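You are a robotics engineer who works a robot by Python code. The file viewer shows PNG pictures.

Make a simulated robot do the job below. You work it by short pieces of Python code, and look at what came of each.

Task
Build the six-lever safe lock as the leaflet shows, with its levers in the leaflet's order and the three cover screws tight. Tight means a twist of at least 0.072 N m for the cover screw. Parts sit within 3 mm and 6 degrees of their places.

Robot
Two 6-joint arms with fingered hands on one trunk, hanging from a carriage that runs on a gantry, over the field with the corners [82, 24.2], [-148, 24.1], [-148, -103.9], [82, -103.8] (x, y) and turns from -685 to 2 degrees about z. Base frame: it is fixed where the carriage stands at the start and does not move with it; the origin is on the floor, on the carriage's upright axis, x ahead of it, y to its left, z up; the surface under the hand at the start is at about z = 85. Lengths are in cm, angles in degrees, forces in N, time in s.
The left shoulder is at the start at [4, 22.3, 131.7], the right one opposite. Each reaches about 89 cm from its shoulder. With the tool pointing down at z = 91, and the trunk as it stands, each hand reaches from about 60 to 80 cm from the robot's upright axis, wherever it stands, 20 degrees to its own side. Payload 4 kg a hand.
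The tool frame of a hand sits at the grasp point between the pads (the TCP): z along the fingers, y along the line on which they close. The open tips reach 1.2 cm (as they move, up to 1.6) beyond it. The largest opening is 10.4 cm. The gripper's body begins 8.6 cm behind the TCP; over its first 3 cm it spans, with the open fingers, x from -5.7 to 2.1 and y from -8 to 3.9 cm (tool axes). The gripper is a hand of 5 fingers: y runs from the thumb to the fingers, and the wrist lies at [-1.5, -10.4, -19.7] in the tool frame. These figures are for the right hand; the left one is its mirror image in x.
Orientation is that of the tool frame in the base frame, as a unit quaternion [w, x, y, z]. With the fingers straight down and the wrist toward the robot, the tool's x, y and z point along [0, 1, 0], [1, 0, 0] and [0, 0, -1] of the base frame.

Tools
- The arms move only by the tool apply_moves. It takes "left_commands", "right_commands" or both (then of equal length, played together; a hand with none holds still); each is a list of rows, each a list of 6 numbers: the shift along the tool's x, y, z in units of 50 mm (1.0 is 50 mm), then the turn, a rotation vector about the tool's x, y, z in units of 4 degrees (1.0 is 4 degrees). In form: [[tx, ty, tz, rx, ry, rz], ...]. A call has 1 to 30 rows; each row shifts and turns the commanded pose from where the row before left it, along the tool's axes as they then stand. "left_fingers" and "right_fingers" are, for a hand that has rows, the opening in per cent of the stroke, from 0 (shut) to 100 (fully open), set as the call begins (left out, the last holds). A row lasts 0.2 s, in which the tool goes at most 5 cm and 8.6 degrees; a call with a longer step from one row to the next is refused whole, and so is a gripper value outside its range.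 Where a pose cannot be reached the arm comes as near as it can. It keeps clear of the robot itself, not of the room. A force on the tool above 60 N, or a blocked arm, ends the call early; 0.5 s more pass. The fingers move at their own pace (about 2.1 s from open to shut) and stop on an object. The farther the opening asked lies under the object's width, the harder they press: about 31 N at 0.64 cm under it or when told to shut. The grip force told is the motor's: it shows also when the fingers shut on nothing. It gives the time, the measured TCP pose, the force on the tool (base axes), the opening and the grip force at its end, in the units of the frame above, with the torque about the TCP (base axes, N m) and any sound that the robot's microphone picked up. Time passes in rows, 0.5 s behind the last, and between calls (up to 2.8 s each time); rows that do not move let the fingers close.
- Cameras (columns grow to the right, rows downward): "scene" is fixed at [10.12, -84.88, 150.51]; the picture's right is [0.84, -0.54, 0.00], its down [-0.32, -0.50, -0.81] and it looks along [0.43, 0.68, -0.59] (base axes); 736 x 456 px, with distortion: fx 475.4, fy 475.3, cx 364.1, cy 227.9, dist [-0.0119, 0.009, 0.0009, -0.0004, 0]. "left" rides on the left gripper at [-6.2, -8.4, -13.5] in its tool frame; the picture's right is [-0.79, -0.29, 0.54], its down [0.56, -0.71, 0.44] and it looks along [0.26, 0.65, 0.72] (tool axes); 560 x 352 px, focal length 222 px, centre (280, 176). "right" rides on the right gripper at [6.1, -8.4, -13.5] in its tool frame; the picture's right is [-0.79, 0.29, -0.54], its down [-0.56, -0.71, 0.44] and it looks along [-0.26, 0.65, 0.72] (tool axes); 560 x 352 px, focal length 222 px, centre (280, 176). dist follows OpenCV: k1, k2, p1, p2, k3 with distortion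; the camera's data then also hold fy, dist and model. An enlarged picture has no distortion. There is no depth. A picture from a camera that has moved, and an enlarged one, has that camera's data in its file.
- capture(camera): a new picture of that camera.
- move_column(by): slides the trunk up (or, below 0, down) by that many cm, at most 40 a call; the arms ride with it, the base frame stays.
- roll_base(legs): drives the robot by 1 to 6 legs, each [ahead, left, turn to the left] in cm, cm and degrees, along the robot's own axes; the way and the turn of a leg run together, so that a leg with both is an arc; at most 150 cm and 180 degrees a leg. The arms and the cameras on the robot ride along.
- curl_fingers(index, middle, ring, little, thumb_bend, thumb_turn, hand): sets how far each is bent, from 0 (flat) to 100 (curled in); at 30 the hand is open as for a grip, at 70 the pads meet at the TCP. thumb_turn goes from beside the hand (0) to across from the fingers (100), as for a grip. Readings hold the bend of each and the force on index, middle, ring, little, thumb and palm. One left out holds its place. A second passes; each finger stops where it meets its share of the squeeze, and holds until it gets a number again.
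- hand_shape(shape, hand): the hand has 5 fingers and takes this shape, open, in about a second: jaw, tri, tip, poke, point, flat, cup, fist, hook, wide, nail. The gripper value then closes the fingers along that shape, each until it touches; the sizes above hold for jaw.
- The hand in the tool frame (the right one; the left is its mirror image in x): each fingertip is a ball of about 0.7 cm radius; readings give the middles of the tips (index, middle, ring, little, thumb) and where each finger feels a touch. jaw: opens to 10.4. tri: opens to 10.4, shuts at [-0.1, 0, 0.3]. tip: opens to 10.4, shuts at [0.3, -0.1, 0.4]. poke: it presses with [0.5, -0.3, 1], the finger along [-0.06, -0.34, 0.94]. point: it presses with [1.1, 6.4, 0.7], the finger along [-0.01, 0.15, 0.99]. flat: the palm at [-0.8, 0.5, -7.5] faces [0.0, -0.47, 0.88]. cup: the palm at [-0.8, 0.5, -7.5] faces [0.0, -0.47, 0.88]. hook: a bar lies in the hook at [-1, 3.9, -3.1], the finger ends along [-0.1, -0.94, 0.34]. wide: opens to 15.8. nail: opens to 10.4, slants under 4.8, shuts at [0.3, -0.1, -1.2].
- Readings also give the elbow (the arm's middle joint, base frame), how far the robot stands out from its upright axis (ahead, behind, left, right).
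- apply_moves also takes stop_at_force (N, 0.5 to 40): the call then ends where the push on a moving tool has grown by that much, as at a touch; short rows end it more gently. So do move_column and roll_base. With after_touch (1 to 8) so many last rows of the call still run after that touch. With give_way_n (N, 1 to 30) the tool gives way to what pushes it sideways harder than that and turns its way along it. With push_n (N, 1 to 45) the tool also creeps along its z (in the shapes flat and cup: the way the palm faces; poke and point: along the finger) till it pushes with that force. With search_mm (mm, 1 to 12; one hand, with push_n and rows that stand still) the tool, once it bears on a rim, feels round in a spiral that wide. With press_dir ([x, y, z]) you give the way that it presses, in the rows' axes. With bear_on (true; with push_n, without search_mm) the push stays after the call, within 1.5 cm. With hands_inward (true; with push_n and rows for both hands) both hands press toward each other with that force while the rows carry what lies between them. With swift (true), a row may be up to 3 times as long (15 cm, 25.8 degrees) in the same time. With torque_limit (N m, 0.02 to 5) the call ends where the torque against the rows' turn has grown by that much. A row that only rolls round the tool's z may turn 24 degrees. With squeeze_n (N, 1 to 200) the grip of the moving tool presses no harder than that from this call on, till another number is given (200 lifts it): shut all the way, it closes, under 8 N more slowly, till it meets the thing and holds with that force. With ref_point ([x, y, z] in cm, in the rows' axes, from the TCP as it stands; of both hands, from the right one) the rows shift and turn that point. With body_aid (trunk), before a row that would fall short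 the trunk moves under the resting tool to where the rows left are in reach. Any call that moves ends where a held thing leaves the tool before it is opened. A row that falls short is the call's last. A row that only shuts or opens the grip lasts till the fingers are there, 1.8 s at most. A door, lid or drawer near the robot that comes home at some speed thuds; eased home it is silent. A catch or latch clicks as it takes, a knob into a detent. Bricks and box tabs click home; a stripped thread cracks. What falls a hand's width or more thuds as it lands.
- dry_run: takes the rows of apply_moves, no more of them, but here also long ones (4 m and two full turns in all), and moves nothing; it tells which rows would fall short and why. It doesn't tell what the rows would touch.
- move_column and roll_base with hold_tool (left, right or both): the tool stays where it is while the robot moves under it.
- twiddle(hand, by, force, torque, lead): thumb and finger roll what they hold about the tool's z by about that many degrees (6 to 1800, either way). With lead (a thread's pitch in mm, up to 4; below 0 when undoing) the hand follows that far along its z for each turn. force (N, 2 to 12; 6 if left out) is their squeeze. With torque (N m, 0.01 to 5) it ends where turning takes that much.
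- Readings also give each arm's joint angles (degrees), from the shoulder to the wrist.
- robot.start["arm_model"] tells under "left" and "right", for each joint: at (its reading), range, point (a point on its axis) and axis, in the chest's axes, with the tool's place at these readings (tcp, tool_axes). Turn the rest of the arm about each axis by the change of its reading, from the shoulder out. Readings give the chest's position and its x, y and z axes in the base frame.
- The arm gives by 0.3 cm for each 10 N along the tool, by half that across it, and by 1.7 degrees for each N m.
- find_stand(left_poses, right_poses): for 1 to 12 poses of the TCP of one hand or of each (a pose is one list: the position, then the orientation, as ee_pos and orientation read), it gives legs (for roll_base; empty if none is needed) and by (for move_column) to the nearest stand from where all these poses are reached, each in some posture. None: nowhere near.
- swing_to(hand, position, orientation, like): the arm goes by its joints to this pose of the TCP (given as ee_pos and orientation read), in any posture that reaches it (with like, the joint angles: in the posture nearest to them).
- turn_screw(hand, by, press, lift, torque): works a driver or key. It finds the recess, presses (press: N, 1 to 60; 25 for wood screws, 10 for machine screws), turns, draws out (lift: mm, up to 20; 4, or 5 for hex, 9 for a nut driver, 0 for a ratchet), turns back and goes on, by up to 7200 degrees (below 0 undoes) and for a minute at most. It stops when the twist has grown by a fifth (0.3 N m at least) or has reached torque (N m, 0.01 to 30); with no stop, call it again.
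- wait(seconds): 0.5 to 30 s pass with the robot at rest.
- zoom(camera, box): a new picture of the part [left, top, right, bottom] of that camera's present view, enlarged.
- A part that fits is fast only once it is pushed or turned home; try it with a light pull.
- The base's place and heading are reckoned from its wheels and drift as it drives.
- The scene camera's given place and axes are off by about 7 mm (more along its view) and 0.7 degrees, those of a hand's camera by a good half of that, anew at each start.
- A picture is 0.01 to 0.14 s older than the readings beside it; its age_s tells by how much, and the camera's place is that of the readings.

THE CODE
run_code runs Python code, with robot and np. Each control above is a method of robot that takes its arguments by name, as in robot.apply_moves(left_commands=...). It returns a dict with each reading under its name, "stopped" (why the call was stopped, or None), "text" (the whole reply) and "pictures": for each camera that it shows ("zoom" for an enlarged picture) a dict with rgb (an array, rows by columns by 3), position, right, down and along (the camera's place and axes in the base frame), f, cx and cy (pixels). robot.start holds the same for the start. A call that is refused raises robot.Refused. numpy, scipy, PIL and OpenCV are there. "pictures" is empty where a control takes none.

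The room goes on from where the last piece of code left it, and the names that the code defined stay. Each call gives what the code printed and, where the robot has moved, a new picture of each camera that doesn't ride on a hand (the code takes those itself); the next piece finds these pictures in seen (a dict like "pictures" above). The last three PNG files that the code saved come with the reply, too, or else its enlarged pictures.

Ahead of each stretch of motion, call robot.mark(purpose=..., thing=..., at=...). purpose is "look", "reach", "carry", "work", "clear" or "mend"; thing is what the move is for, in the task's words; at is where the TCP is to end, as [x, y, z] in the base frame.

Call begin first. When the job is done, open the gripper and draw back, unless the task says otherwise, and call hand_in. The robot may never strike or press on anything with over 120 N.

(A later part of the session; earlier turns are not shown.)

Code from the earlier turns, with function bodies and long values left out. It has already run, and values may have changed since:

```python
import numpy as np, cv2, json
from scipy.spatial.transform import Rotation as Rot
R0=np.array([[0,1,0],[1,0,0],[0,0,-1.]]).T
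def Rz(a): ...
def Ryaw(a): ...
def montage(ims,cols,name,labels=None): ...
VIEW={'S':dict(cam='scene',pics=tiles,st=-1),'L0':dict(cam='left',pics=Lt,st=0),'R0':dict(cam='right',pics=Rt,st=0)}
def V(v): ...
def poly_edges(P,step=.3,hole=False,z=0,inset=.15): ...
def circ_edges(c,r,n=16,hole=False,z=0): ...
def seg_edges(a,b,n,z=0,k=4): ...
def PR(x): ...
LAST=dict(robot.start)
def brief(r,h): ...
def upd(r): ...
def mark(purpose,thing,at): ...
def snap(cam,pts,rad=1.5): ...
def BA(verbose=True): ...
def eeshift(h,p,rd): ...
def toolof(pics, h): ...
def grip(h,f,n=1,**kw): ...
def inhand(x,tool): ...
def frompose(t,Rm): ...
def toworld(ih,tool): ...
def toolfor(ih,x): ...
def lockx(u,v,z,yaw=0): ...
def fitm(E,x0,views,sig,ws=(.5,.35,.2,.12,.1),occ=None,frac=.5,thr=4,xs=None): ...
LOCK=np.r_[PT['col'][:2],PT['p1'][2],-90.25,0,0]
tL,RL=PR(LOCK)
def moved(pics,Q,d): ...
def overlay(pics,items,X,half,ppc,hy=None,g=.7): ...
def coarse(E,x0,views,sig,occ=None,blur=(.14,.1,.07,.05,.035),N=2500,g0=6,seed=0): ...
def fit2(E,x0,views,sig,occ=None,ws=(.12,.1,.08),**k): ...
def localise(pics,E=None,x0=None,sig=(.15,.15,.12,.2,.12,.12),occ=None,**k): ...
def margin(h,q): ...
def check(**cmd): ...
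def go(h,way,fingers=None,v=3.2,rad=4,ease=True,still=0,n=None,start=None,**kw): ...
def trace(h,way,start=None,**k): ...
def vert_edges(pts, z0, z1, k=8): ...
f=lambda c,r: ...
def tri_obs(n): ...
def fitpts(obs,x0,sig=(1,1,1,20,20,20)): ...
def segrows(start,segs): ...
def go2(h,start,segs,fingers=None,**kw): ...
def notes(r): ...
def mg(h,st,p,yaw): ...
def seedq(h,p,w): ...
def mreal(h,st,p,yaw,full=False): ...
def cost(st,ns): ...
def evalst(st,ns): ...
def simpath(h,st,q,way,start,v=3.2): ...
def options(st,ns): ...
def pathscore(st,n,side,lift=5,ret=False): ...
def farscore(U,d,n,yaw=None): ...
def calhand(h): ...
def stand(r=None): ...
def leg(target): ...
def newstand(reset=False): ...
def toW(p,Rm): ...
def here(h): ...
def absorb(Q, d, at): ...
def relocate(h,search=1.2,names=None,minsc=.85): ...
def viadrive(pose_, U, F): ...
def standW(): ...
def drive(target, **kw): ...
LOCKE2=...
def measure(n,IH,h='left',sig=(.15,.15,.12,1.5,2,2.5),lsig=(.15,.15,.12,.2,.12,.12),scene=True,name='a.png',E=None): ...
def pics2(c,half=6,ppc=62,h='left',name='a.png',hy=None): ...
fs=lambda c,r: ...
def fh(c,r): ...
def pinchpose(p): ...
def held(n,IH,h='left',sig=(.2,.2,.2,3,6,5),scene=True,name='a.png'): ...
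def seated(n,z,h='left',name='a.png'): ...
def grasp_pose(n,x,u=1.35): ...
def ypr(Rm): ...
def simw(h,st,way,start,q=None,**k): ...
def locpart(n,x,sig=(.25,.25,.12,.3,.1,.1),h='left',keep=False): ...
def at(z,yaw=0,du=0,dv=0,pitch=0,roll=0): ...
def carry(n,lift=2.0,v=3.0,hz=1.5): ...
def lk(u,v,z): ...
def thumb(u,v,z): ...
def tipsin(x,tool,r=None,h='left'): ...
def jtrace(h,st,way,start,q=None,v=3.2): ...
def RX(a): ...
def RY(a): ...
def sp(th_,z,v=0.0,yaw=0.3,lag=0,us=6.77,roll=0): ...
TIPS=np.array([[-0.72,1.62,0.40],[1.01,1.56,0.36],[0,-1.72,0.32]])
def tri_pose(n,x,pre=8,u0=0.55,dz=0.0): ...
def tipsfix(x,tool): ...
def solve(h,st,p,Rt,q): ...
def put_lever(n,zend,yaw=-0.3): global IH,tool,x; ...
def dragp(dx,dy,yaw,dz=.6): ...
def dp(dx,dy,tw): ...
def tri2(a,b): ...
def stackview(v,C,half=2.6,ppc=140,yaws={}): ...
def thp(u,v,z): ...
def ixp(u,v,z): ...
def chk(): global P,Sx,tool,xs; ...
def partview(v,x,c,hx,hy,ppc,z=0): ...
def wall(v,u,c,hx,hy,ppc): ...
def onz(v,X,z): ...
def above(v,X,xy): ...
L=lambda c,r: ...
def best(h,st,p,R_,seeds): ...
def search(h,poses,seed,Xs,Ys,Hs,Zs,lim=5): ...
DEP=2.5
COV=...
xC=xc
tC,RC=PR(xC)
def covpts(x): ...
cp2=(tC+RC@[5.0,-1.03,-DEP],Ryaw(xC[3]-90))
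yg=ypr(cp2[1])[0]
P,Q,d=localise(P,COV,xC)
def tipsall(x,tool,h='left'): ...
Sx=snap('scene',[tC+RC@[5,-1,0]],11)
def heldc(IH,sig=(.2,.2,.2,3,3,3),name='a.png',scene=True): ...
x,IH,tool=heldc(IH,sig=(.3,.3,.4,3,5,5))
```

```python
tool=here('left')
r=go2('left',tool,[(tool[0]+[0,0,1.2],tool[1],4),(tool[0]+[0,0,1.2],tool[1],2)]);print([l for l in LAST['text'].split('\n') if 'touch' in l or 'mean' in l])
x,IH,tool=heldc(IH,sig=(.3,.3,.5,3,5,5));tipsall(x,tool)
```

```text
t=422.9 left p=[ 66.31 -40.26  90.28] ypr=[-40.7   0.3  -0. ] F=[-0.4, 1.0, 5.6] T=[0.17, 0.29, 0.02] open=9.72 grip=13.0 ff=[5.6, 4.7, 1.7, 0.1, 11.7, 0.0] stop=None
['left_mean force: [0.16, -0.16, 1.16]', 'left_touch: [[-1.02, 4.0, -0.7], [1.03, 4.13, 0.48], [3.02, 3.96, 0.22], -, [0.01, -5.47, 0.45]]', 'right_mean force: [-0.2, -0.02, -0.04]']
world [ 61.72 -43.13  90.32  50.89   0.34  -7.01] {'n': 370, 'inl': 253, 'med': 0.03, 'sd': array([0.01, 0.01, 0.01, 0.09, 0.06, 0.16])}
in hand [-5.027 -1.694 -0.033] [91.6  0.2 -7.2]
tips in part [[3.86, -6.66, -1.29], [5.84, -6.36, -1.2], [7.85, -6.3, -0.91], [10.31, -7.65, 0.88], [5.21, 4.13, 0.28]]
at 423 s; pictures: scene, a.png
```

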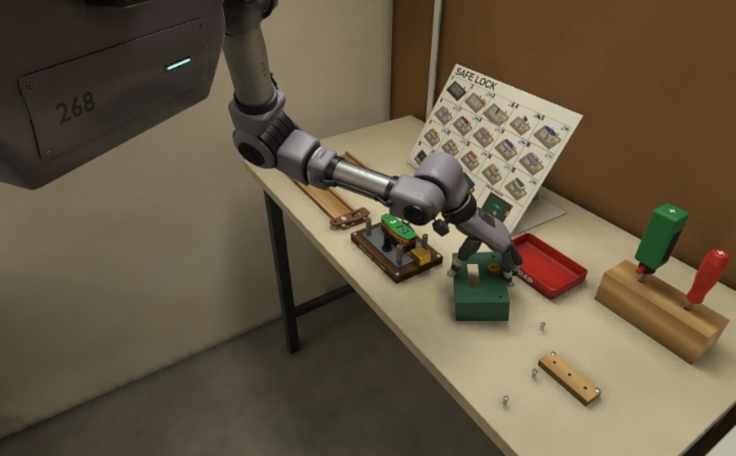

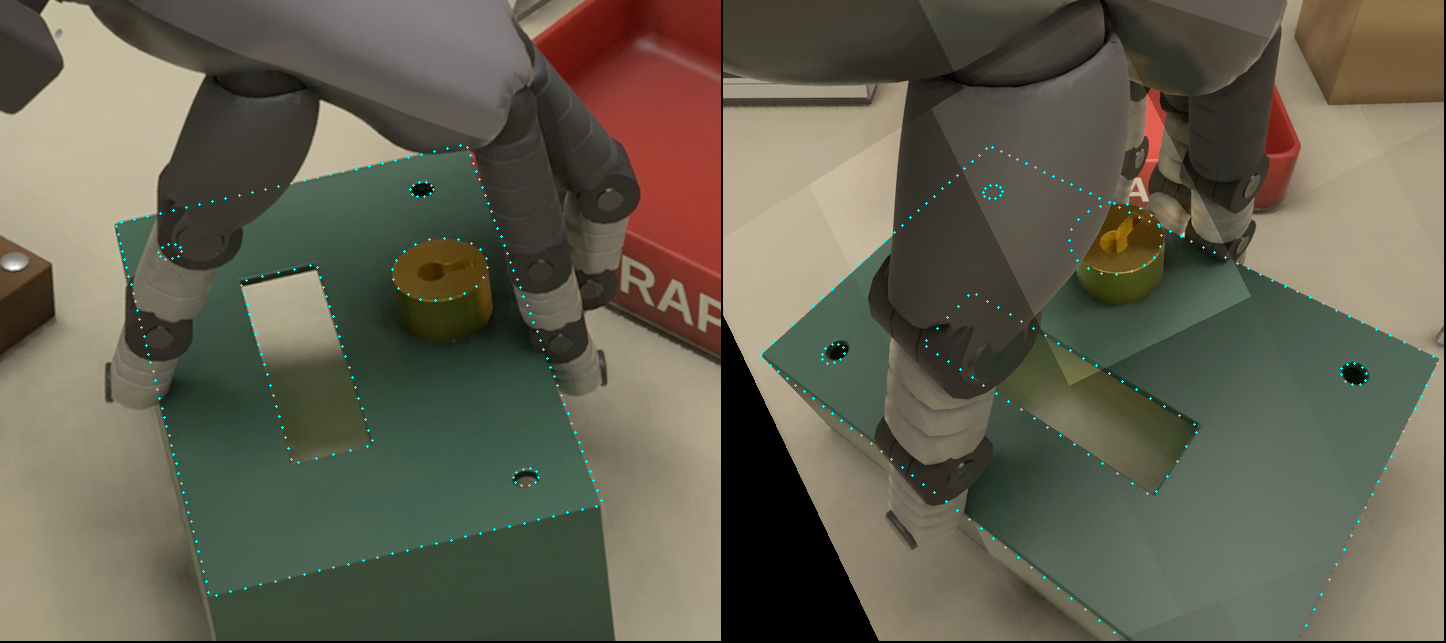

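```python
t,Rm=PR(x);piv=t+Rm@[5,3.75,-4.75];print(piv)
xf=x.copy();xf[4]=0;xf[5]=0;Rf=PR(xf)[1];xf[:3]=piv-Rf@[5,3.75,-4.75];print(xf)
tg=toolfor(IH,xf);tg=(tg[0]+[0,0,.05],tg[1]);print(tg[0],ypr(tg[1]))
mark('mend','cover',tg[0])
r=go2('left',tool,[tg+(4,)]);print([l for l in LAST['text'].split('\n') if 'touch' in l or 'mean' in l])
x,IH,tool=heldc(IH,sig=(.3,.3,.5,3,5,5));tipsall(x,tool)
```

```text
[ 62.416 -37.288  85.121]
[ 62.172 -43.534  89.871  50.894   0.      0.   ]
[ 66.723 -40.818  89.679] [-40.726   7.168   0.023]
t=424.3 left p=[ 66.72 -40.7   89.62] ypr=[-41.1   7.1   0.1] F=[0.0, 0.4, 3.2] T=[0.08, 0.06, 0.0] open=9.52 grip=5.1 ff=[0.1, 2.9, 0.4, 0.1, 5.2, 0.1] stop=None
['left_touch: [-, [1.01, 4.21, 0.45], [3.0, 4.06, 0.1], -, [0.01, -5.55, 0.52]]']
world [ 62.21 -43.42  89.82  50.8    0.23  -0.08] {'n': 387, 'inl': 286, 'med': 0.021, 'sd': array([0.01, 0.01, 0.01, 0.07, 0.07, 0.14])}
in hand [-4.988 -1.542 -0.004] [91.8  0.5 -7.3]
tips in part [[3.78, -6.36, -1.27], [5.74, -6.3, -1.16], [7.8, -6.23, -0.8], [10.25, -7.53, 0.96], [5.18, 4.26, 0.36]]
at 424 s; pictures: scene, a.png
```

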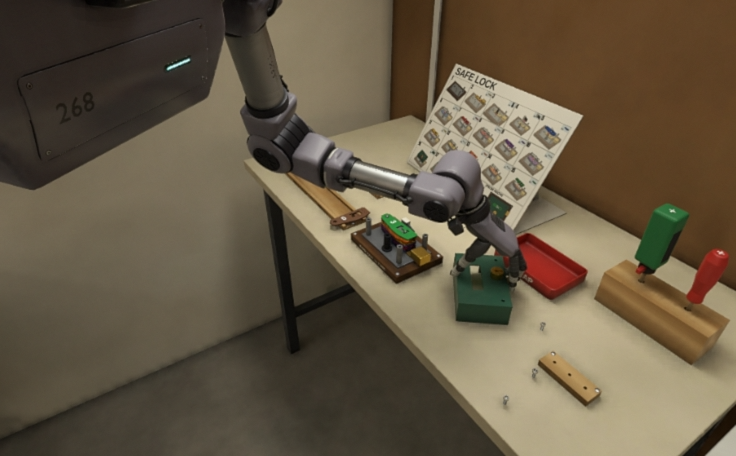

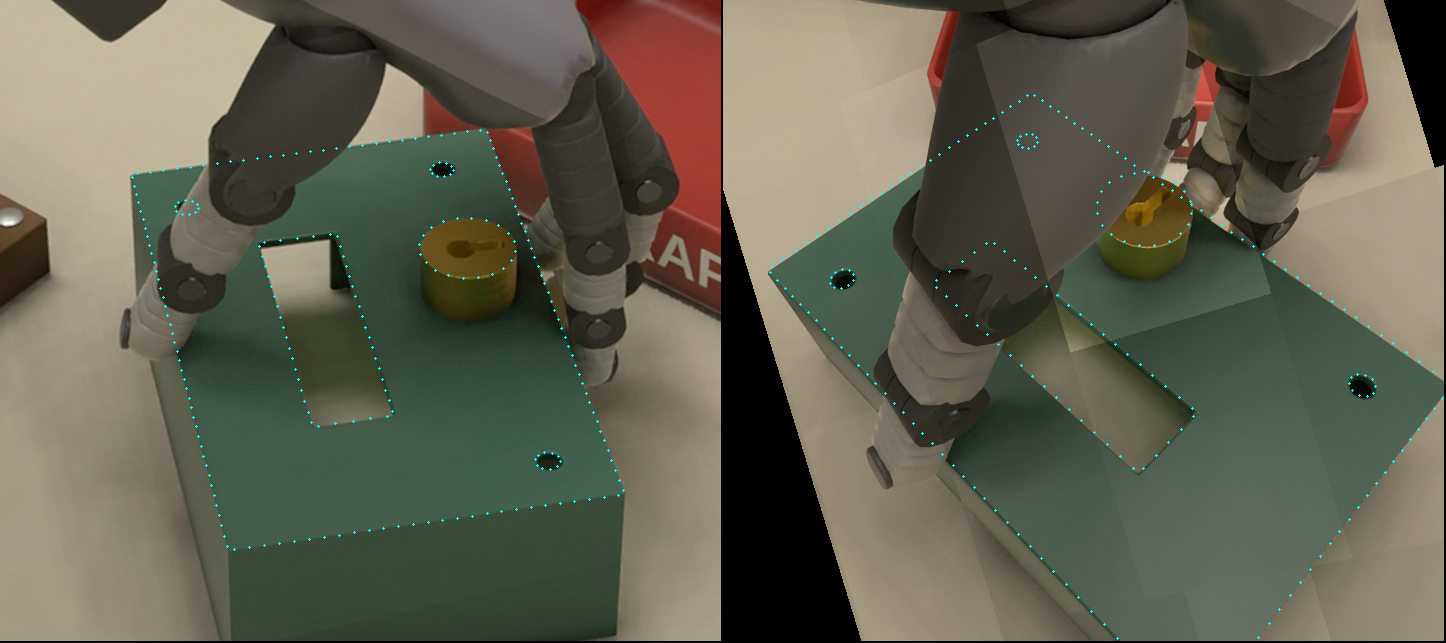

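```python
xC=x.copy();xC[2]=89.85;xC[4:]=0;tC,RC=PR(xC);Rb=Ryaw(xC[3]-90)
bt=tC+RC@[5.6,-3.8,0]
up=(tC+RC@[5.4,-2.6,4.4],Rb)
mark('mend','cover',up[0])
r=go2('left',tool,[tool+(2,),(tool[0]+[0,0,1.6],tool[1],2),up+(3,)],fingers=72)
r=upd(robot.hand_shape(shape='tri',hand='left'));print(r['left_fingertips'],r['left_opening'])
tool=here('left')
x,IH,tool=heldc(inhand(xC,tool),sig=(.3,.3,.1,2,.2,.2));tipsall(x,tool);print(TIPS)
```

```text
t=428.0 left p=[ 67.54 -40.81  94.12] ypr=[-39.1   0.2   0.2] F=[-0.2, 0.4, -0.1] T=[-0.03, 0.01, 0.03] open=11.23 grip=0.0 ff=[0.0, 0.0, 0.0, 0.0, 0.0, 0.0] stop=None
[[-1.1, 5.38, 0.43], [0.98, 5.84, 0.4], [2.64, -0.81, -5.0], [4.12, -1.0, -5.83], [-0.05, -5.95, 0.13]] 10.31
world [ 62.2  -43.4   89.8   50.86   0.17  -0.04] {'n': 413, 'inl': 256, 'med': 0.026, 'sd': array([0.01, 0.01, 0.01, 0.08, 0.06, 0.13])}
in hand [-5.375 -2.514  4.217] [90.   0.4  0.4]
tips in part [[4.26, -7.87, 3.87], [6.34, -8.32, 3.91], [7.96, -1.64, 9.28], [9.43, -1.44, 10.12], [5.3, 3.47, 4.1]]
[[-0.72  1.62  0.4 ]
 [ 1.01  1.56  0.36]
 [ 0.   -1.72  0.32]]
at 429 s; pictures: scene, a.png
```

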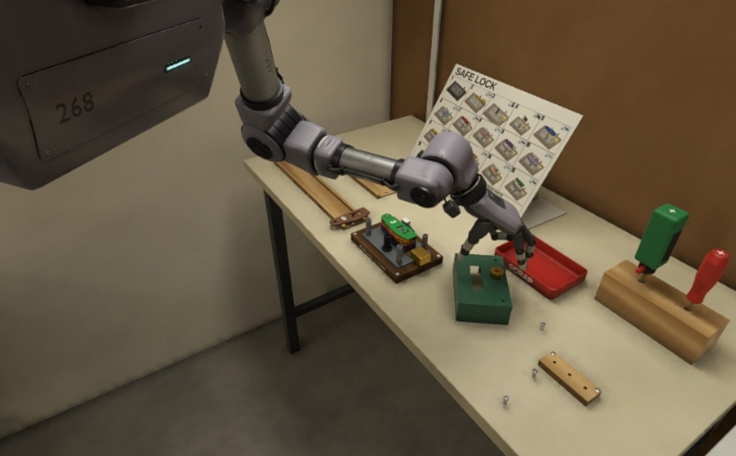

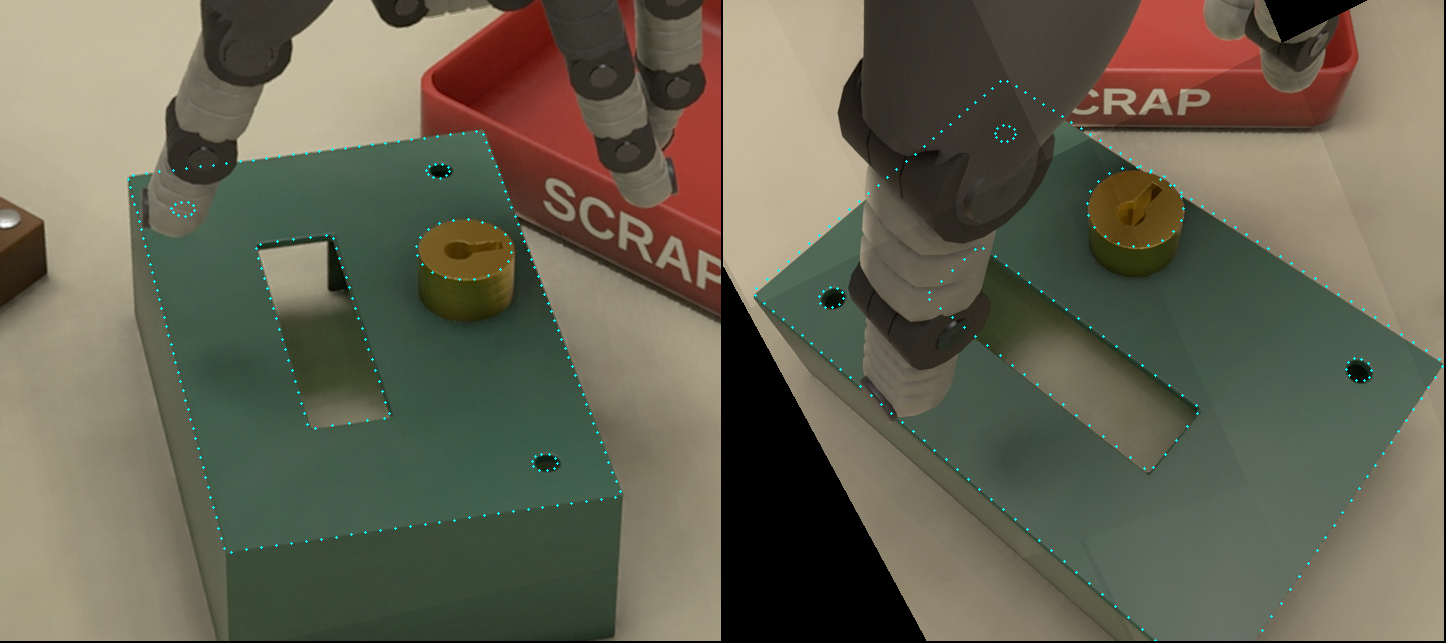

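```python
P=snap('left',covpts(xC),3.5);xC[:2]=x[:2];xC[3]=x[3];P,Q,d=localise(P,COV,xC);tool=toolof(P,'left');tC,RC=PR(xC);Rb=Ryaw(xC[3]-90)
gb=(tC+RC@[5.6,-3.8,1.2]-Rb@[.12,.05,0],Rb)
mark('reach','cover',gb[0])
r=go2('left',tool,[(gb[0]+[0,0,1.6],Rb,4),gb+(4,)],fingers=36)
P=snap('left',covpts(xC),3.5);P,Q,d=localise(P,COV,xC);tool=toolof(P,'left');print(tool[0]-gb[0],ypr(tool[1]));tipsall(xC,tool)
Sx,P=pics2(tC+RC@[5.6,-3.8,1],half=4.5,ppc=80)
```

```text
localise [-0.    -0.019 -0.171  0.088  0.045  0.006] {'n': 197, 'inl': 180, 'med': 0.009, 'sd': array([0.01, 0.01, 0.02, 0.09, 0.1 , 0.11])}
t=430.9 left p=[ 68.74 -41.58  90.93] ypr=[-39.2   0.1  -0.3] F=[-0.3, 0.0, -0.8] T=[-0.05, 0.0, -0.01] open=3.67 grip=0.1 ff=[0.1, 0.1, 0.1, 0.0, 0.0, 0.0] stop=None
localise [ 0.015  0.027 -0.191  0.135  0.049  0.022] {'n': 175, 'inl': 153, 'med': 0.008, 'sd': array([0.01, 0.01, 0.02, 0.1 , 0.1 , 0.11])}
[ 0.065 -0.068  0.03 ] [-39.256   0.084  -0.34 ]
tips in part [[4.69, -6.46, 0.78], [6.5, -6.46, 0.82], [8.05, -3.17, 6.75], [9.68, -2.87, 7.47], [5.52, -1.22, 0.87]]
at 431 s; pictures: scene, a.png
```

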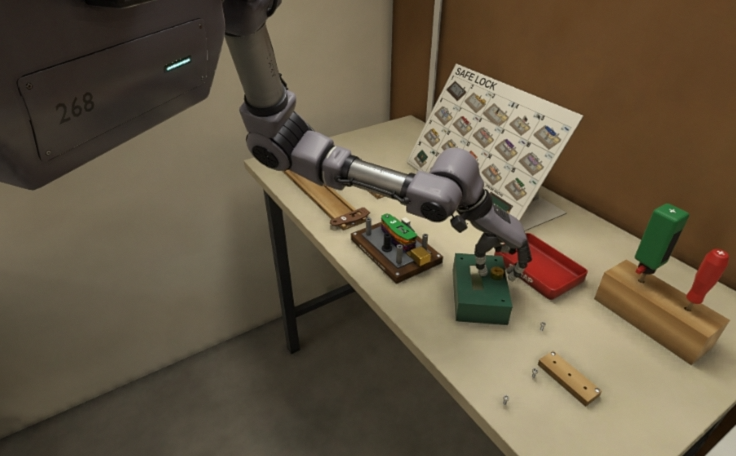

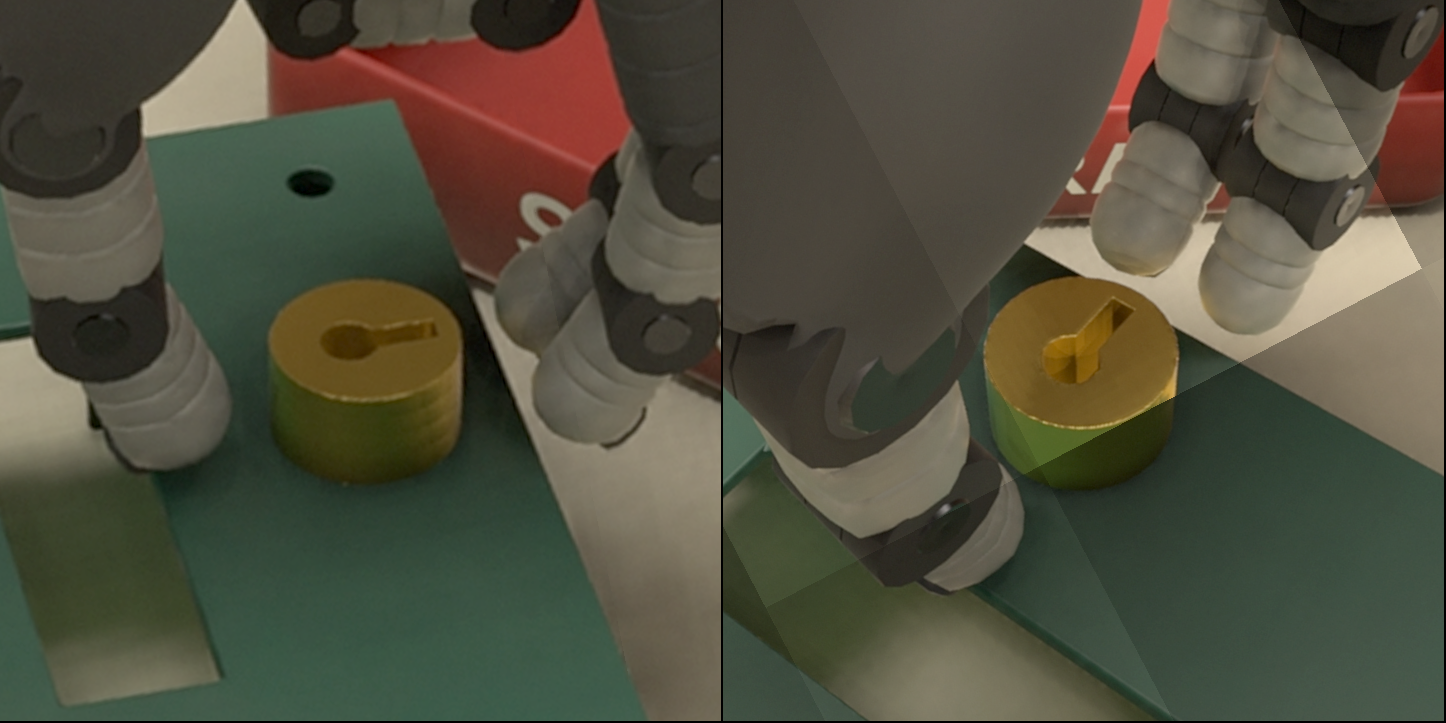

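```python
mark('work','cover',tool[0])
r=grip('left',0,n=3,squeeze_n=22);print([l for l in LAST['text'].split('\n') if 'touch' in l or 'mean' in l])
x,IH,tool=heldc(inhand(xC,tool),sig=(.2,.2,.2,3,2,2),name='b.png');tipsall(x,tool)
if min(r['left_finger forces'][:2])>3:
    tool=here('left');mark('carry','cover',tool[0]+[0,0,1.6])
    r=go2('left',tool,[(tool[0]+[0,0,1.6],tool[1],4),(tool[0]+[0,0,1.6],tool[1],2)]);print([l for l in LAST['text'].split('\n') if 'touch' in l or 'mean' in l])
    x,IH,tool=heldc(IH,sig=(.3,.3,.4,3,5,5));tipsall(x,tool)
```

```text
t=432.4 left p=[ 68.79 -41.57  90.98] ypr=[-39.1  -0.2  -0.5] F=[-0.5, -0.9, 2.8] T=[-0.15, -0.07, 0.05] open=1.76 grip=22.3 ff=[12.5, 6.9, 0.1, 0.1, 20.6, 0.0] stop=None
tips [[-0.71, 1.92, 0.52], [0.99, 1.46, 0.25], [2.61, -0.71, -6.09], [4.29, -0.99, -6.64], [-0.11, -1.55, 0.18]]
['left_mean force: [0.07, -0.15, 1.19]', 'left_touch: [[-1.08, 2.03, 1.27], [0.71, 0.97, 0.22], -, -, [-0.09, -1.12, 0.28]]', 'right_mean force: [0.11, -0.14, 0.02]']
world [ 62.32 -43.37  89.91  49.7    0.2    0.69] {'n': 398, 'inl': 237, 'med': 0.035, 'sd': array([0.01, 0.01, 0.01, 0.09, 0.06, 0.14])}
in hand [-5.382 -3.899  1.249] [88.8 -0.2  0.8]
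tips in part [[4.8, -5.71, 0.8], [6.49, -5.21, 1.05], [8.08, -2.92, 7.36], [9.75, -2.59, 7.9], [5.32, -2.22, 1.09]]
t=433.8 left p=[ 68.59 -41.44  92.49] ypr=[-39.2   0.   -0.4] F=[-0.1, 0.0, -2.6] T=[0.0, -0.02, -0.05] open=1.57 grip=22.3 ff=[10.4, 8.0, 0.0, 0.0, 18.0, 0.0] stop=None
['left_mean force: [-0.13, -0.02, -2.14]', 'left_touch: [[-0.49, 1.08, 0.4], [0.69, 1.05, 0.34], -, -, [0.06, -1.04, 0.19]]', 'right_mean force: [-0.17, -0.24, -0.46]']
world [ 62.23 -43.41  91.21  50.63  -1.71   0.42] {'n': 373, 'inl': 271, 'med': 0.019, 'sd': array([0.01, 0.01, 0.01, 0.08, 0.07, 0.14])}
in hand [-5.428 -3.787  1.256] [89.7 -2.   0.4]
tips in part [[4.77, -5.33, 0.74], [6.47, -5.21, 0.82], [8.47, -3.19, 7.56], [10.05, -2.88, 7.95], [5.36, -2.21, 0.91]]
at 434 s; pictures: scene, b.png, a.png
```

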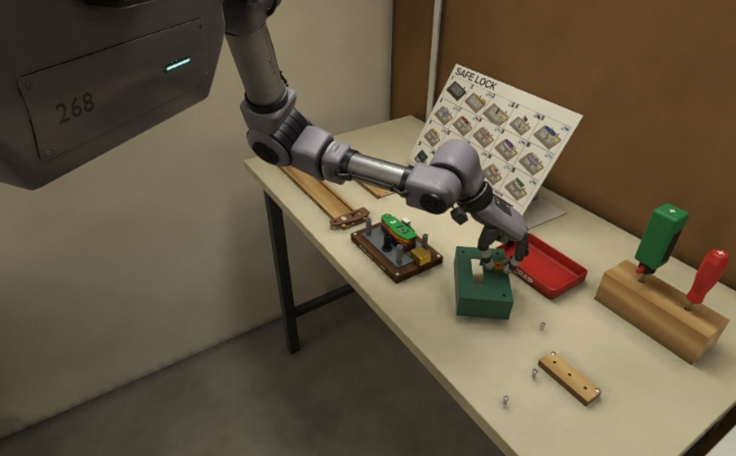

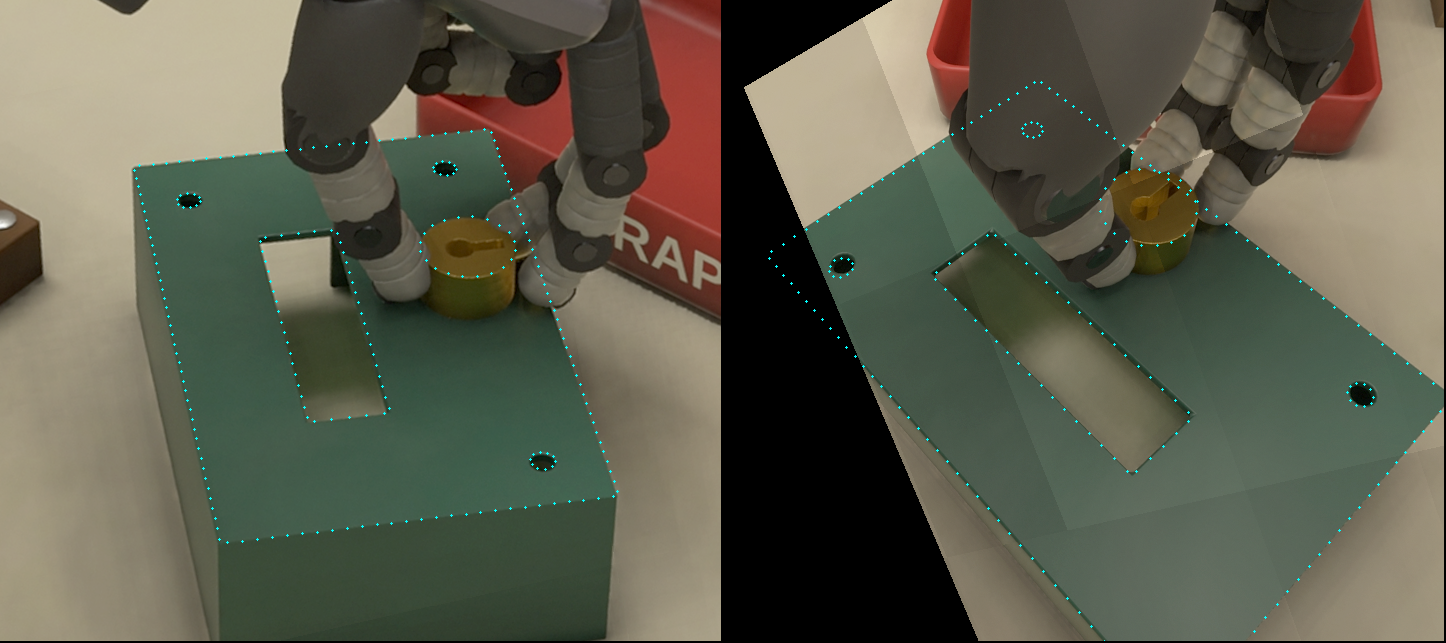

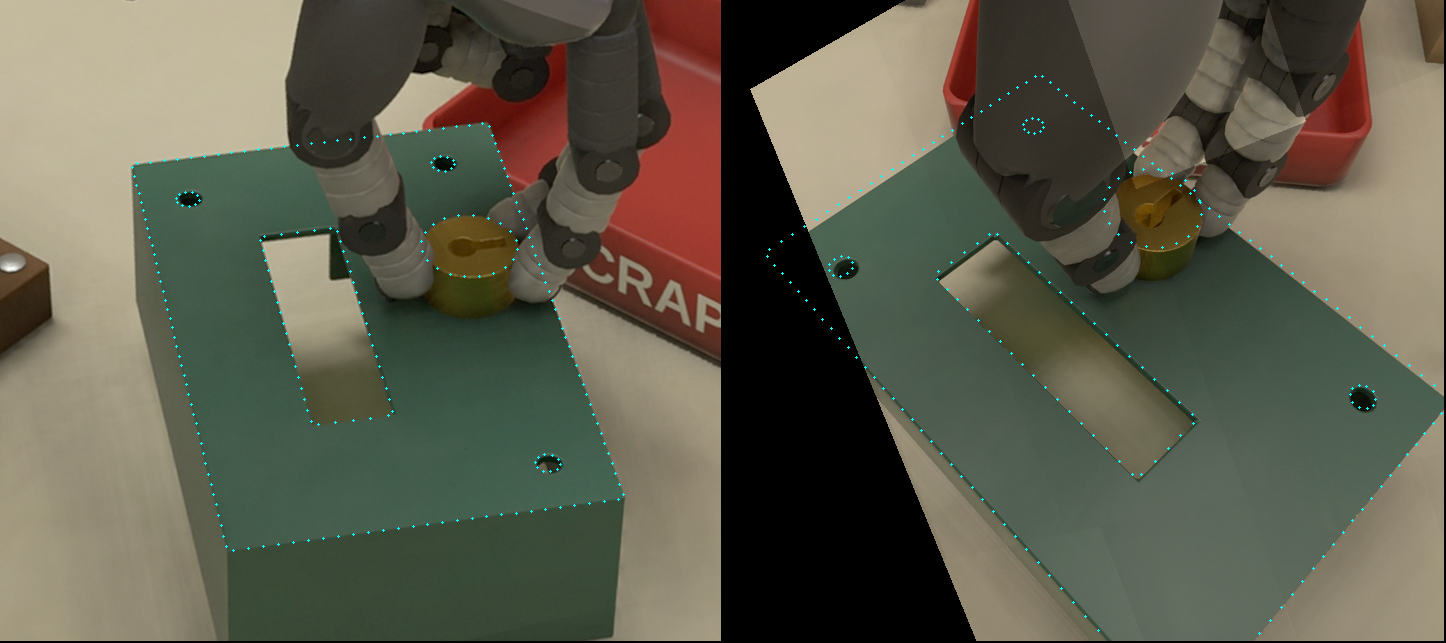

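```python
def cov(z,du=0,dv=0,yaw=0,pitch=0,roll=0):
    # cover pose: its middle (4.8,-1) goes to the lock's middle plus du,dv with its top at height z
    Rm=PR([0,0,0,LOCK[3]+yaw,pitch,roll])[1];c=lk(4.81+du,-.98+dv,z)
    return np.r_[c-Rm@[4.76,-1.025,0],LOCK[3]+yaw,pitch,roll]
hv=toolfor(IH,cov(10.1));ye=ypr(hv[1])[0];ye=ye-360 if ye>0 else ye;print(hv[0],ypr(hv[1]),ye)
tool=here('left');y0=ypr(tool[1])[0]
way=[(np.r_[tool[0][:2]+[-.6,.8],99.],Rz(-14)@tool[1],y0-14),(hv[0]+[0,0,.4],hv[1],ye)]
jtrace('left',standW(),way+[toolfor(IH,cov(4.4))+(ye,)],tool)
```

```text
[ 57.76  -20.597  98.608] [-179.996   -0.388   -1.995] -179.99645496771126
[ 68.3 -41.2  95.5] [-46.   0.  -0.] [-17.  30. 110.  15. -55.  23.] 0.0 34
[ 67.9 -40.6  98.2] [-53.   0.  -0.] [-20.  38. 115.  23. -55.  21.] 0.01 29
[ 67.4 -39.6  99. ] [-61.   0.  -0.] [-25.  45. 117.  30. -49.  17.] 0.0 27
[ 66.8 -38.3  99. ] [-68.  -0.  -0.] [-29.  52. 117.  38. -43.  12.] 0.0 27
[ 66.1 -37.1  99. ] [-76.  -0.  -1.] [-34.  59. 117.  46. -36.   6.] 0.0 27
[ 65.5 -35.9  99. ] [-84.  -0.  -1.] [-39.  67. 117.  55. -28.  -2.] 0.01 27
[ 64.9 -34.7  99. ] [-91.  -0.  -1.] [-45.  77. 117.  65. -20. -12.] 0.02 21
[ 64.3 -33.4  99. ] [-99.  -0.  -1.] [-52.  90. 116.  88. -10. -32.] 0.23 14
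[ 63.7 -32.2  99. ] [-107.   -0.   -1.] [-51.  97. 112. 132. -13. -74.] 0.02 15
[ 63. -31.  99.] [-115.   -0.   -1.] [-50.  97. 110. 138. -20. -87.] 0.02 16
[ 62.4 -29.8  99. ] [-122.   -0.   -1.] [-50.  97. 109. 140. -25. -95.] 0.01 16
[ 61.8 -28.5  99. ] [-130.   -0.   -1.] [ -50.   97.  108.  139.  -31. -101.] 0.01 16
[ 61.2 -27.3  99. ] [-138.   -0.   -1.] [ -50.   97.  108.  137.  -35. -105.] 0.01 16
[ 60.6 -26.1  99. ] [-145.   -0.   -2.] [ -50.   96.  108.  134.  -39. -108.] 0.01 16
[ 59.9 -24.9  99. ] [-153.   -0.   -2.] [ -50.   96.  109.  130.  -43. -112.] 0.02 16
[ 59.3 -23.7  99. ] [-161.   -0.   -2.] [ -51.   96.  110.  127.  -46. -115.] 0.01 15
[ 58.7 -22.4  99. ] [-168.   -0.   -2.] [ -52.   98.  111.  124.  -48. -119.] 0.02 14
[ 58.1 -21.2  98.8] [-176.   -0.   -2.] [ -53.   97.  113.  119.  -51. -121.] 0.05 13
[ 57.8 -20.6  96. ] [-180.   -0.   -2.] [ -37.   70.  111.   95.  -77. -115.] 0.0 29
[ 57.8 -20.6  92.9] [-180.   -0.   -2.] [ -31.   58.  106.   86.  -86. -118.] 0.0 29
at 434 s; pictures: none, as the robot has not moved
```

```python
for dz in (6.3,):
    st=standW()+[0,0,0,dz];s0=(tool[0]+[0,0,dz],tool[1])
    way=[(np.array([64.5,-30.,98.9]),Ryaw(-110),-110),(hv[0],hv[1],ye)]
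    jtrace('left',st,way+[toolfor(IH,cov(4.4))+(ye,)],s0)
```

```text
[ 68.1 -40.2  98.8] [-47.   0.  -0.] [-18.  28. 105.  15. -50.  20.] 0.0 38
[ 67.7 -38.9  98.8] [-55.   0.  -0.] [-21.  33. 106.  24. -46.  12.] 0.0 38
[ 67.2 -37.6  98.8] [-63.   0.  -0.] [-24.  38. 107.  33. -43.   4.] 0.0 37
[ 66.7 -36.3  98.8] [-71.   0.  -0.] [-27.  43. 108.  43. -40.  -6.] 0.0 36
[ 66.3 -35.   98.8] [-79.   0.  -0.] [-29.  48. 108.  53. -37. -16.] 0.0 36
[ 65.8 -33.7  98.9] [-87.   0.  -0.] [-31.  53. 107.  65. -36. -29.] 0.01 35
[ 65.4 -32.5  98.9] [-95.   0.  -0.] [-32.  57. 106.  76. -36. -42.] 0.01 34
[ 64.9 -31.2  98.9] [-103.    0.   -0.] [-33.  61. 105.  87. -38. -55.] 0.0 33
[ 64.4 -29.9  98.9] [-111.   -0.   -0.] [-33.  63. 103.  94. -42. -67.] 0.0 33
[ 63.6 -28.8  98.9] [-119.   -0.   -0.] [-32.  63. 102.  99. -47. -76.] 0.0 34
[ 62.9 -27.7  98.8] [-127.   -0.   -0.] [-32.  63. 101. 100. -52. -84.] 0.0 34
[ 62.1 -26.7  98.8] [-135.   -0.   -1.] [-31.  63. 100. 100. -58. -90.] 0.0 35
[ 61.3 -25.6  98.8] [-143.   -0.   -1.] [-30.  62. 100.  99. -64. -96.] 0.0 36
[ 60.6 -24.5  98.7] [-151.   -0.   -1.] [ -29.   61.  100.   97.  -69. -101.] 0.0 37
[ 59.8 -23.4  98.7] [-159.   -0.   -1.] [ -29.   60.  101.   94.  -75. -106.] 0.0 37
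[ 59.  -22.4  98.7] [-167.   -0.   -2.] [ -29.   59.  102.   91.  -80. -111.] 0.0 35
[ 58.3 -21.3  98.5] [-175.   -0.   -2.] [ -29.   57.  103.   87.  -84. -115.] 0.0 31
[ 57.8 -20.6  96.1] [-180.   -0.   -2.] [ -26.   50.  100.   79.  -91. -121.] 0.0 24
[ 57.8 -20.6  92.9] [-180.   -0.   -2.] [ -22.   43.   93.   72.  -94. -126.] 0.01 21
at 434 s; pictures: none, as the robot has not moved
```

```python
mark('carry','cover',toolfor(IH,cov(4.4))[0])
r=upd(robot.move_column(by=6.3));brief(r,'left');print(standW())
tool=here('left')
r=go('left',way,start=tool,v=3.0,rad=4);print([l for l in LAST['text'].split('\n') if 'touch' in l])
tool=here('left');x0=toworld(IH,tool);t,Rm=PR(x0)
P=snap('left',covpts(x0)+[lk(u,v,0) for u in(-3,5,13) for v in(-7,5)],3.5);Sx=snap('scene',[lk(5,-1,5)],13)
x,info=fit2(COV,toworld(IH,toolof(P,'left')),[P,Sx],(.3,.3,.3,3,3,3));print(x,info)
montage([overlay(v,[(COV,x),(LOCKE2,LOCK)],lk(5,-1,5),11,34,hy=11) for v in (Sx,P)],2,'a.png')
```

```text
t=435.1 left p=[ 68.66 -41.51  98.76] ypr=[-39.2   0.   -0.4] F=[0.3, -0.6, -2.1] T=[-0.04, -0.07, 0.01] open=1.57 grip=21.5 ff=[10.4, 8.0, 0.1, 0.0, 17.9, 0.1] stop=None
[ 10.911 -31.987 -55.121 152.02 ]
t=439.7 left p=[ 57.78 -20.69  98.63] ypr=[-179.8   -0.7   -2.4] F=[-0.2, 0.5, -2.5] T=[-0.01, 0.08, 0.02] open=1.66 grip=22.0 ff=[11.5, 9.2, 0.0, 0.0, 19.2, 0.1] stop=None

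['left_touch: [[-0.49, 1.05, 0.37], [0.73, 0.95, 0.39], -, -, [0.03, -1.01, 0.17]]']
[ 61.57  -15.228  97.606 -91.209  -0.061  -0.664] {'n': 345, 'inl': 274, 'med': 0.021, 'sd': array([0.01, 0.01, 0.01, 0.08, 0.06, 0.09])}
at 440 s; pictures: scene, a.png
```

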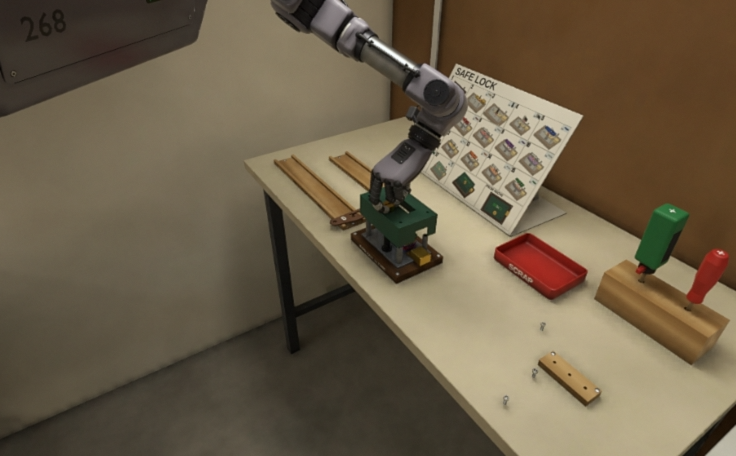

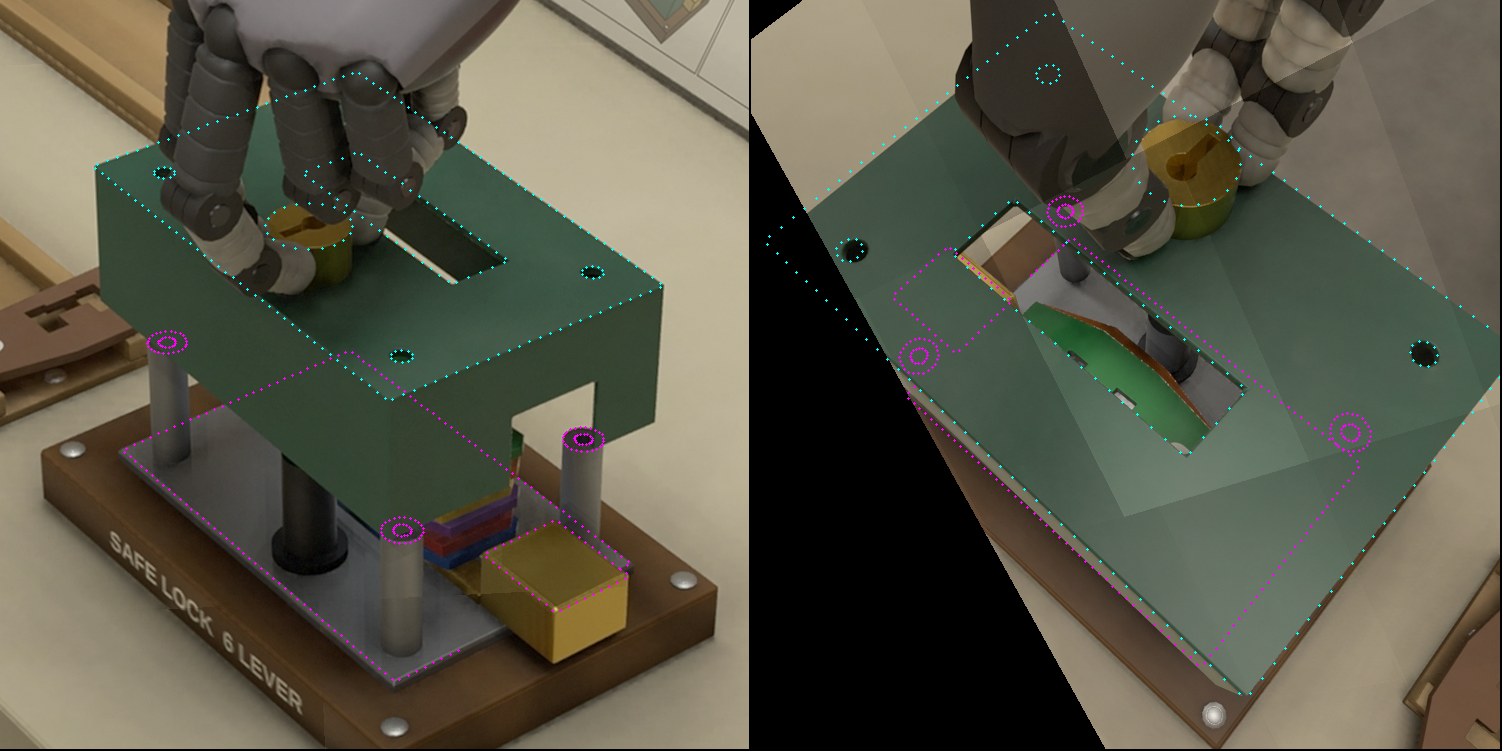

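```python
O=VIEW['open']
montage([partview(v,np.array(LOCK,float),(4.8,-1),10,7.5,38,z=-.4) for v in (O['S'],O['P'],V('R2'),V('L1'))],2,'a.png')
```

```text
at 440 s; pictures: a.png
```

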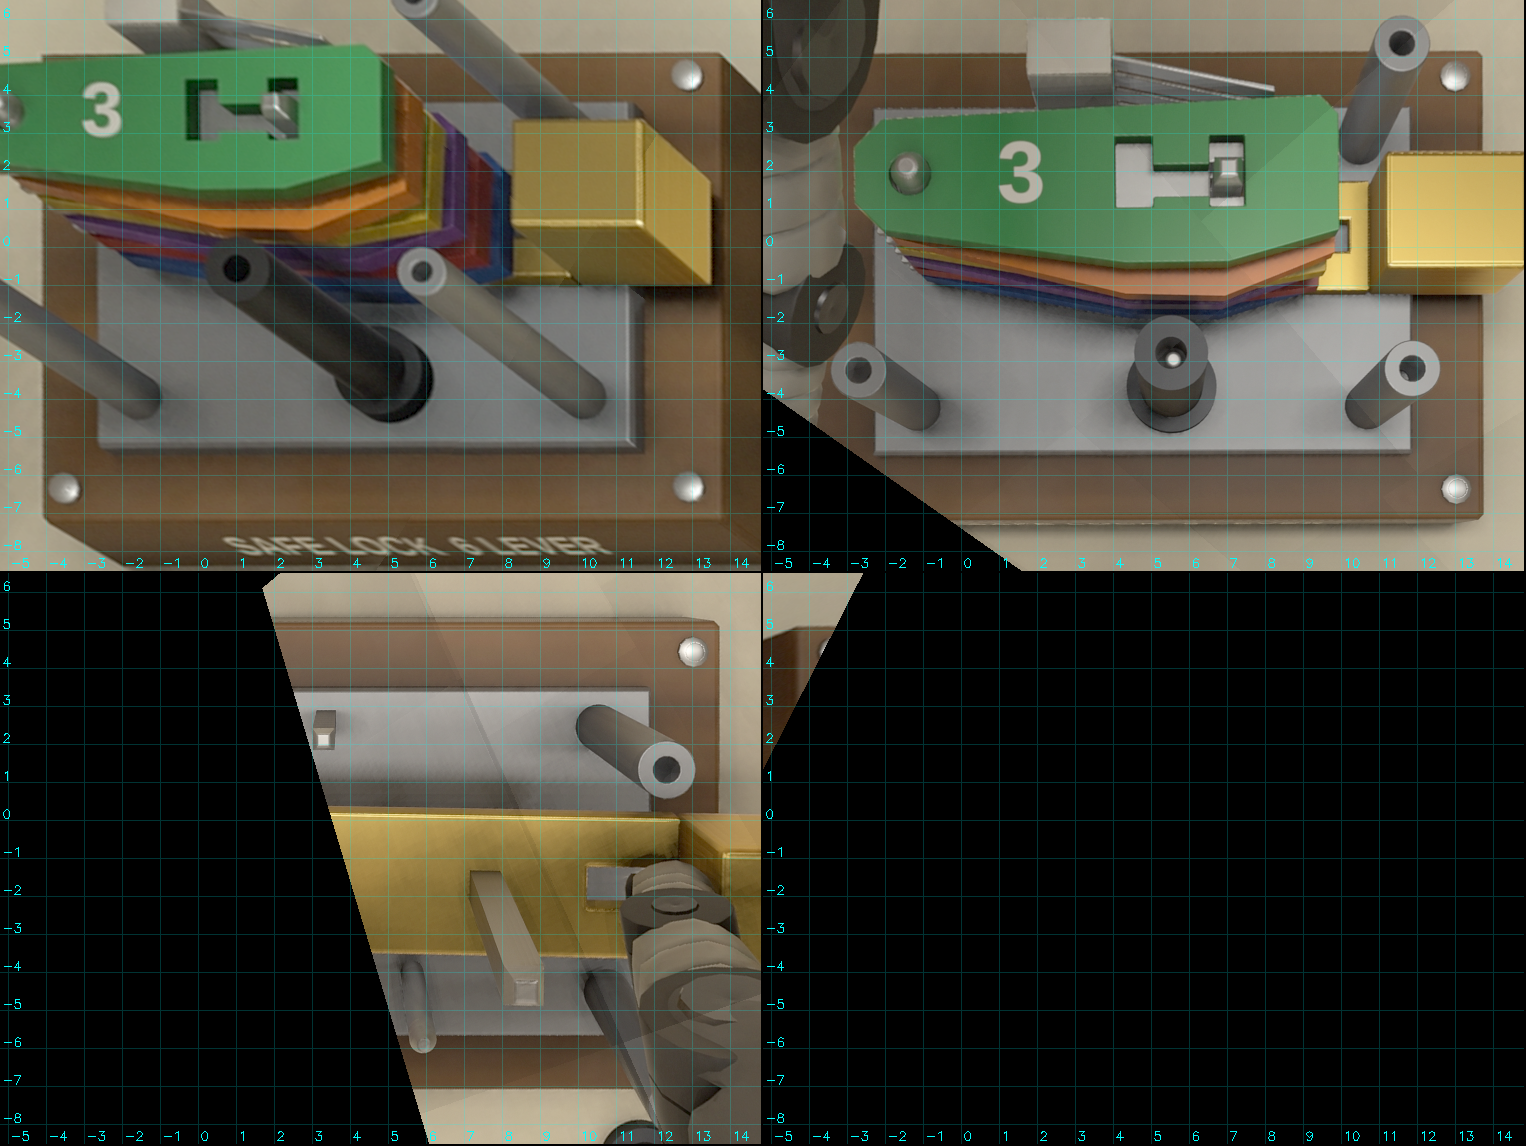

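```python
WD=np.array(poly_edges([(-4.07,-7.13),(13.72,-7.13),(13.72,5.13),(-4.07,5.13)],step=.3,z=-.4,inset=.3)+sum([circ_edges(c,.38,14,z=-.36) for c in[(13,4.42),(13,-6.4),(-3.37,-6.4),(-3.37,4.42)]],[]))
for v,nm in((O['S'],'S'),(O['P'],'P')):
    xx,info=fit2(WD,np.array(LOCK,float),[v],(.1,.1,.02,.3,.05,.05));print(nm,(xx-LOCK).round(3),info)
WB=np.array(seg_edges((-4.07,5.13),(13.72,5.13),(0,1),z=-2.39,k=30))
COVS=np.r_[COV,np.array(seg_edges((-2.53,-5.8),(12.05,-5.8),(0,-1),z=-4.8,k=24)+seg_edges((12.05,-5.8),(12.05,-1.6),(1,0),z=-4.8,k=8)+seg_edges((12.05,1.6),(12.05,3.75),(1,0),z=-4.8,k=5)+seg_edges((12.05,-1.5),(12.05,1.5),(1,0),z=-2.35,k=6))]
def boxocc(x):
    t,Rm=PR(x);lo=np.array([-2.6,-5.87,-4.85]);hi=np.array([12.12,3.82,.05])
    def occ(o,X):
        a=(o-t)@Rm;d=(X-t)@Rm-a;t1=(lo-a)/d;t2=(hi-a)/d;n=np.minimum(t1,t2).max(1);f=np.maximum(t1,t2).min(1);return (n<f)&(n<1)
    return occ
def measc(IH,name='a.png',sig=(.15,.15,.15,1.5,1.5,1.5)):
    global P,Sx
    tl=here('left');x0=toworld(IH,tl)
    P=snap('left',covpts(x0)+[lk(u,v,0) for u in(-3,5,13) for v in(-7,5)],3.5);Sx=snap('scene',[lk(5,-1,4)],13)
    P,Q,d=localise(P,np.r_[WD,WB],sig=(.2,.2,.15,.2,.1,.1),occ=boxocc(x0));tool=toolof(P,'left')
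    x,info=fit2(COV,toworld(IH,tool),[P,Sx],sig);t,Rm=PR(x)
    cs=np.array([(t+Rm@[u,v,-4.8]-tL)@RL-[u+.05,v+.045,0] for u,v in[(-2.53,-5.8),(12.05,-5.8),(12.05,3.75),(-2.53,3.75)]])
    print('rim corners A,B,C,D (du,dv,z)',cs.round(2).tolist(),'ypr',(x[3:]-[LOCK[3],0,0]).round(2),info)
    montage([overlay(Sx,[(COVS,x),(np.r_[LOCKE2,WD],LOCK)],lk(5,-1,3),10,40,hy=9),overlay(P,[(COV,x),(np.r_[WD,WB],LOCK)],lk(5,-1,3),9,40,hy=9)],2,name)
    return x,inhand(x,tool),tool
x,IH,tool=measc(IH,sig=(.3,.3,.3,2,2,2));print(IH[0],Rot.from_matrix(R0@IH[1]).as_euler('ZYX',degrees=True).round(1))
```

```text
S [-0.044 -0.01   0.014  0.139  0.054  0.016] {'n': 216, 'inl': 173, 'med': 0.016, 'sd': array([0.02, 0.02, 0.02, 0.06, 0.04, 0.04])}
P [-0.044 -0.     0.03   0.18  -0.026  0.019] {'n': 159, 'inl': 137, 'med': 0.014, 'sd': array([0.01, 0.01, 0.02, 0.07, 0.05, 0.05])}
localise [-0.129  0.039  0.003  0.125  0.     0.015] {'n': 72, 'inl': 63, 'med': 0.01, 'sd': array([0.01, 0.03, 0.15, 0.13, 0.1 , 0.1 ])}
rim corners A,B,C,D (du,dv,z) [[-0.06, 0.11, 5.39], [-0.07, -0.16, 5.41], [0.11, -0.16, 5.3], [0.11, 0.11, 5.28]] ypr [-1.06 -0.07 -0.66] {'n': 349, 'inl': 266, 'med': 0.026, 'sd': array([0.01, 0.01, 0.01, 0.08, 0.06, 0.09])}
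[-5.444 -3.897  1.424] [88.6 -2.5  0.2]
at 440 s; pictures: a.png
```

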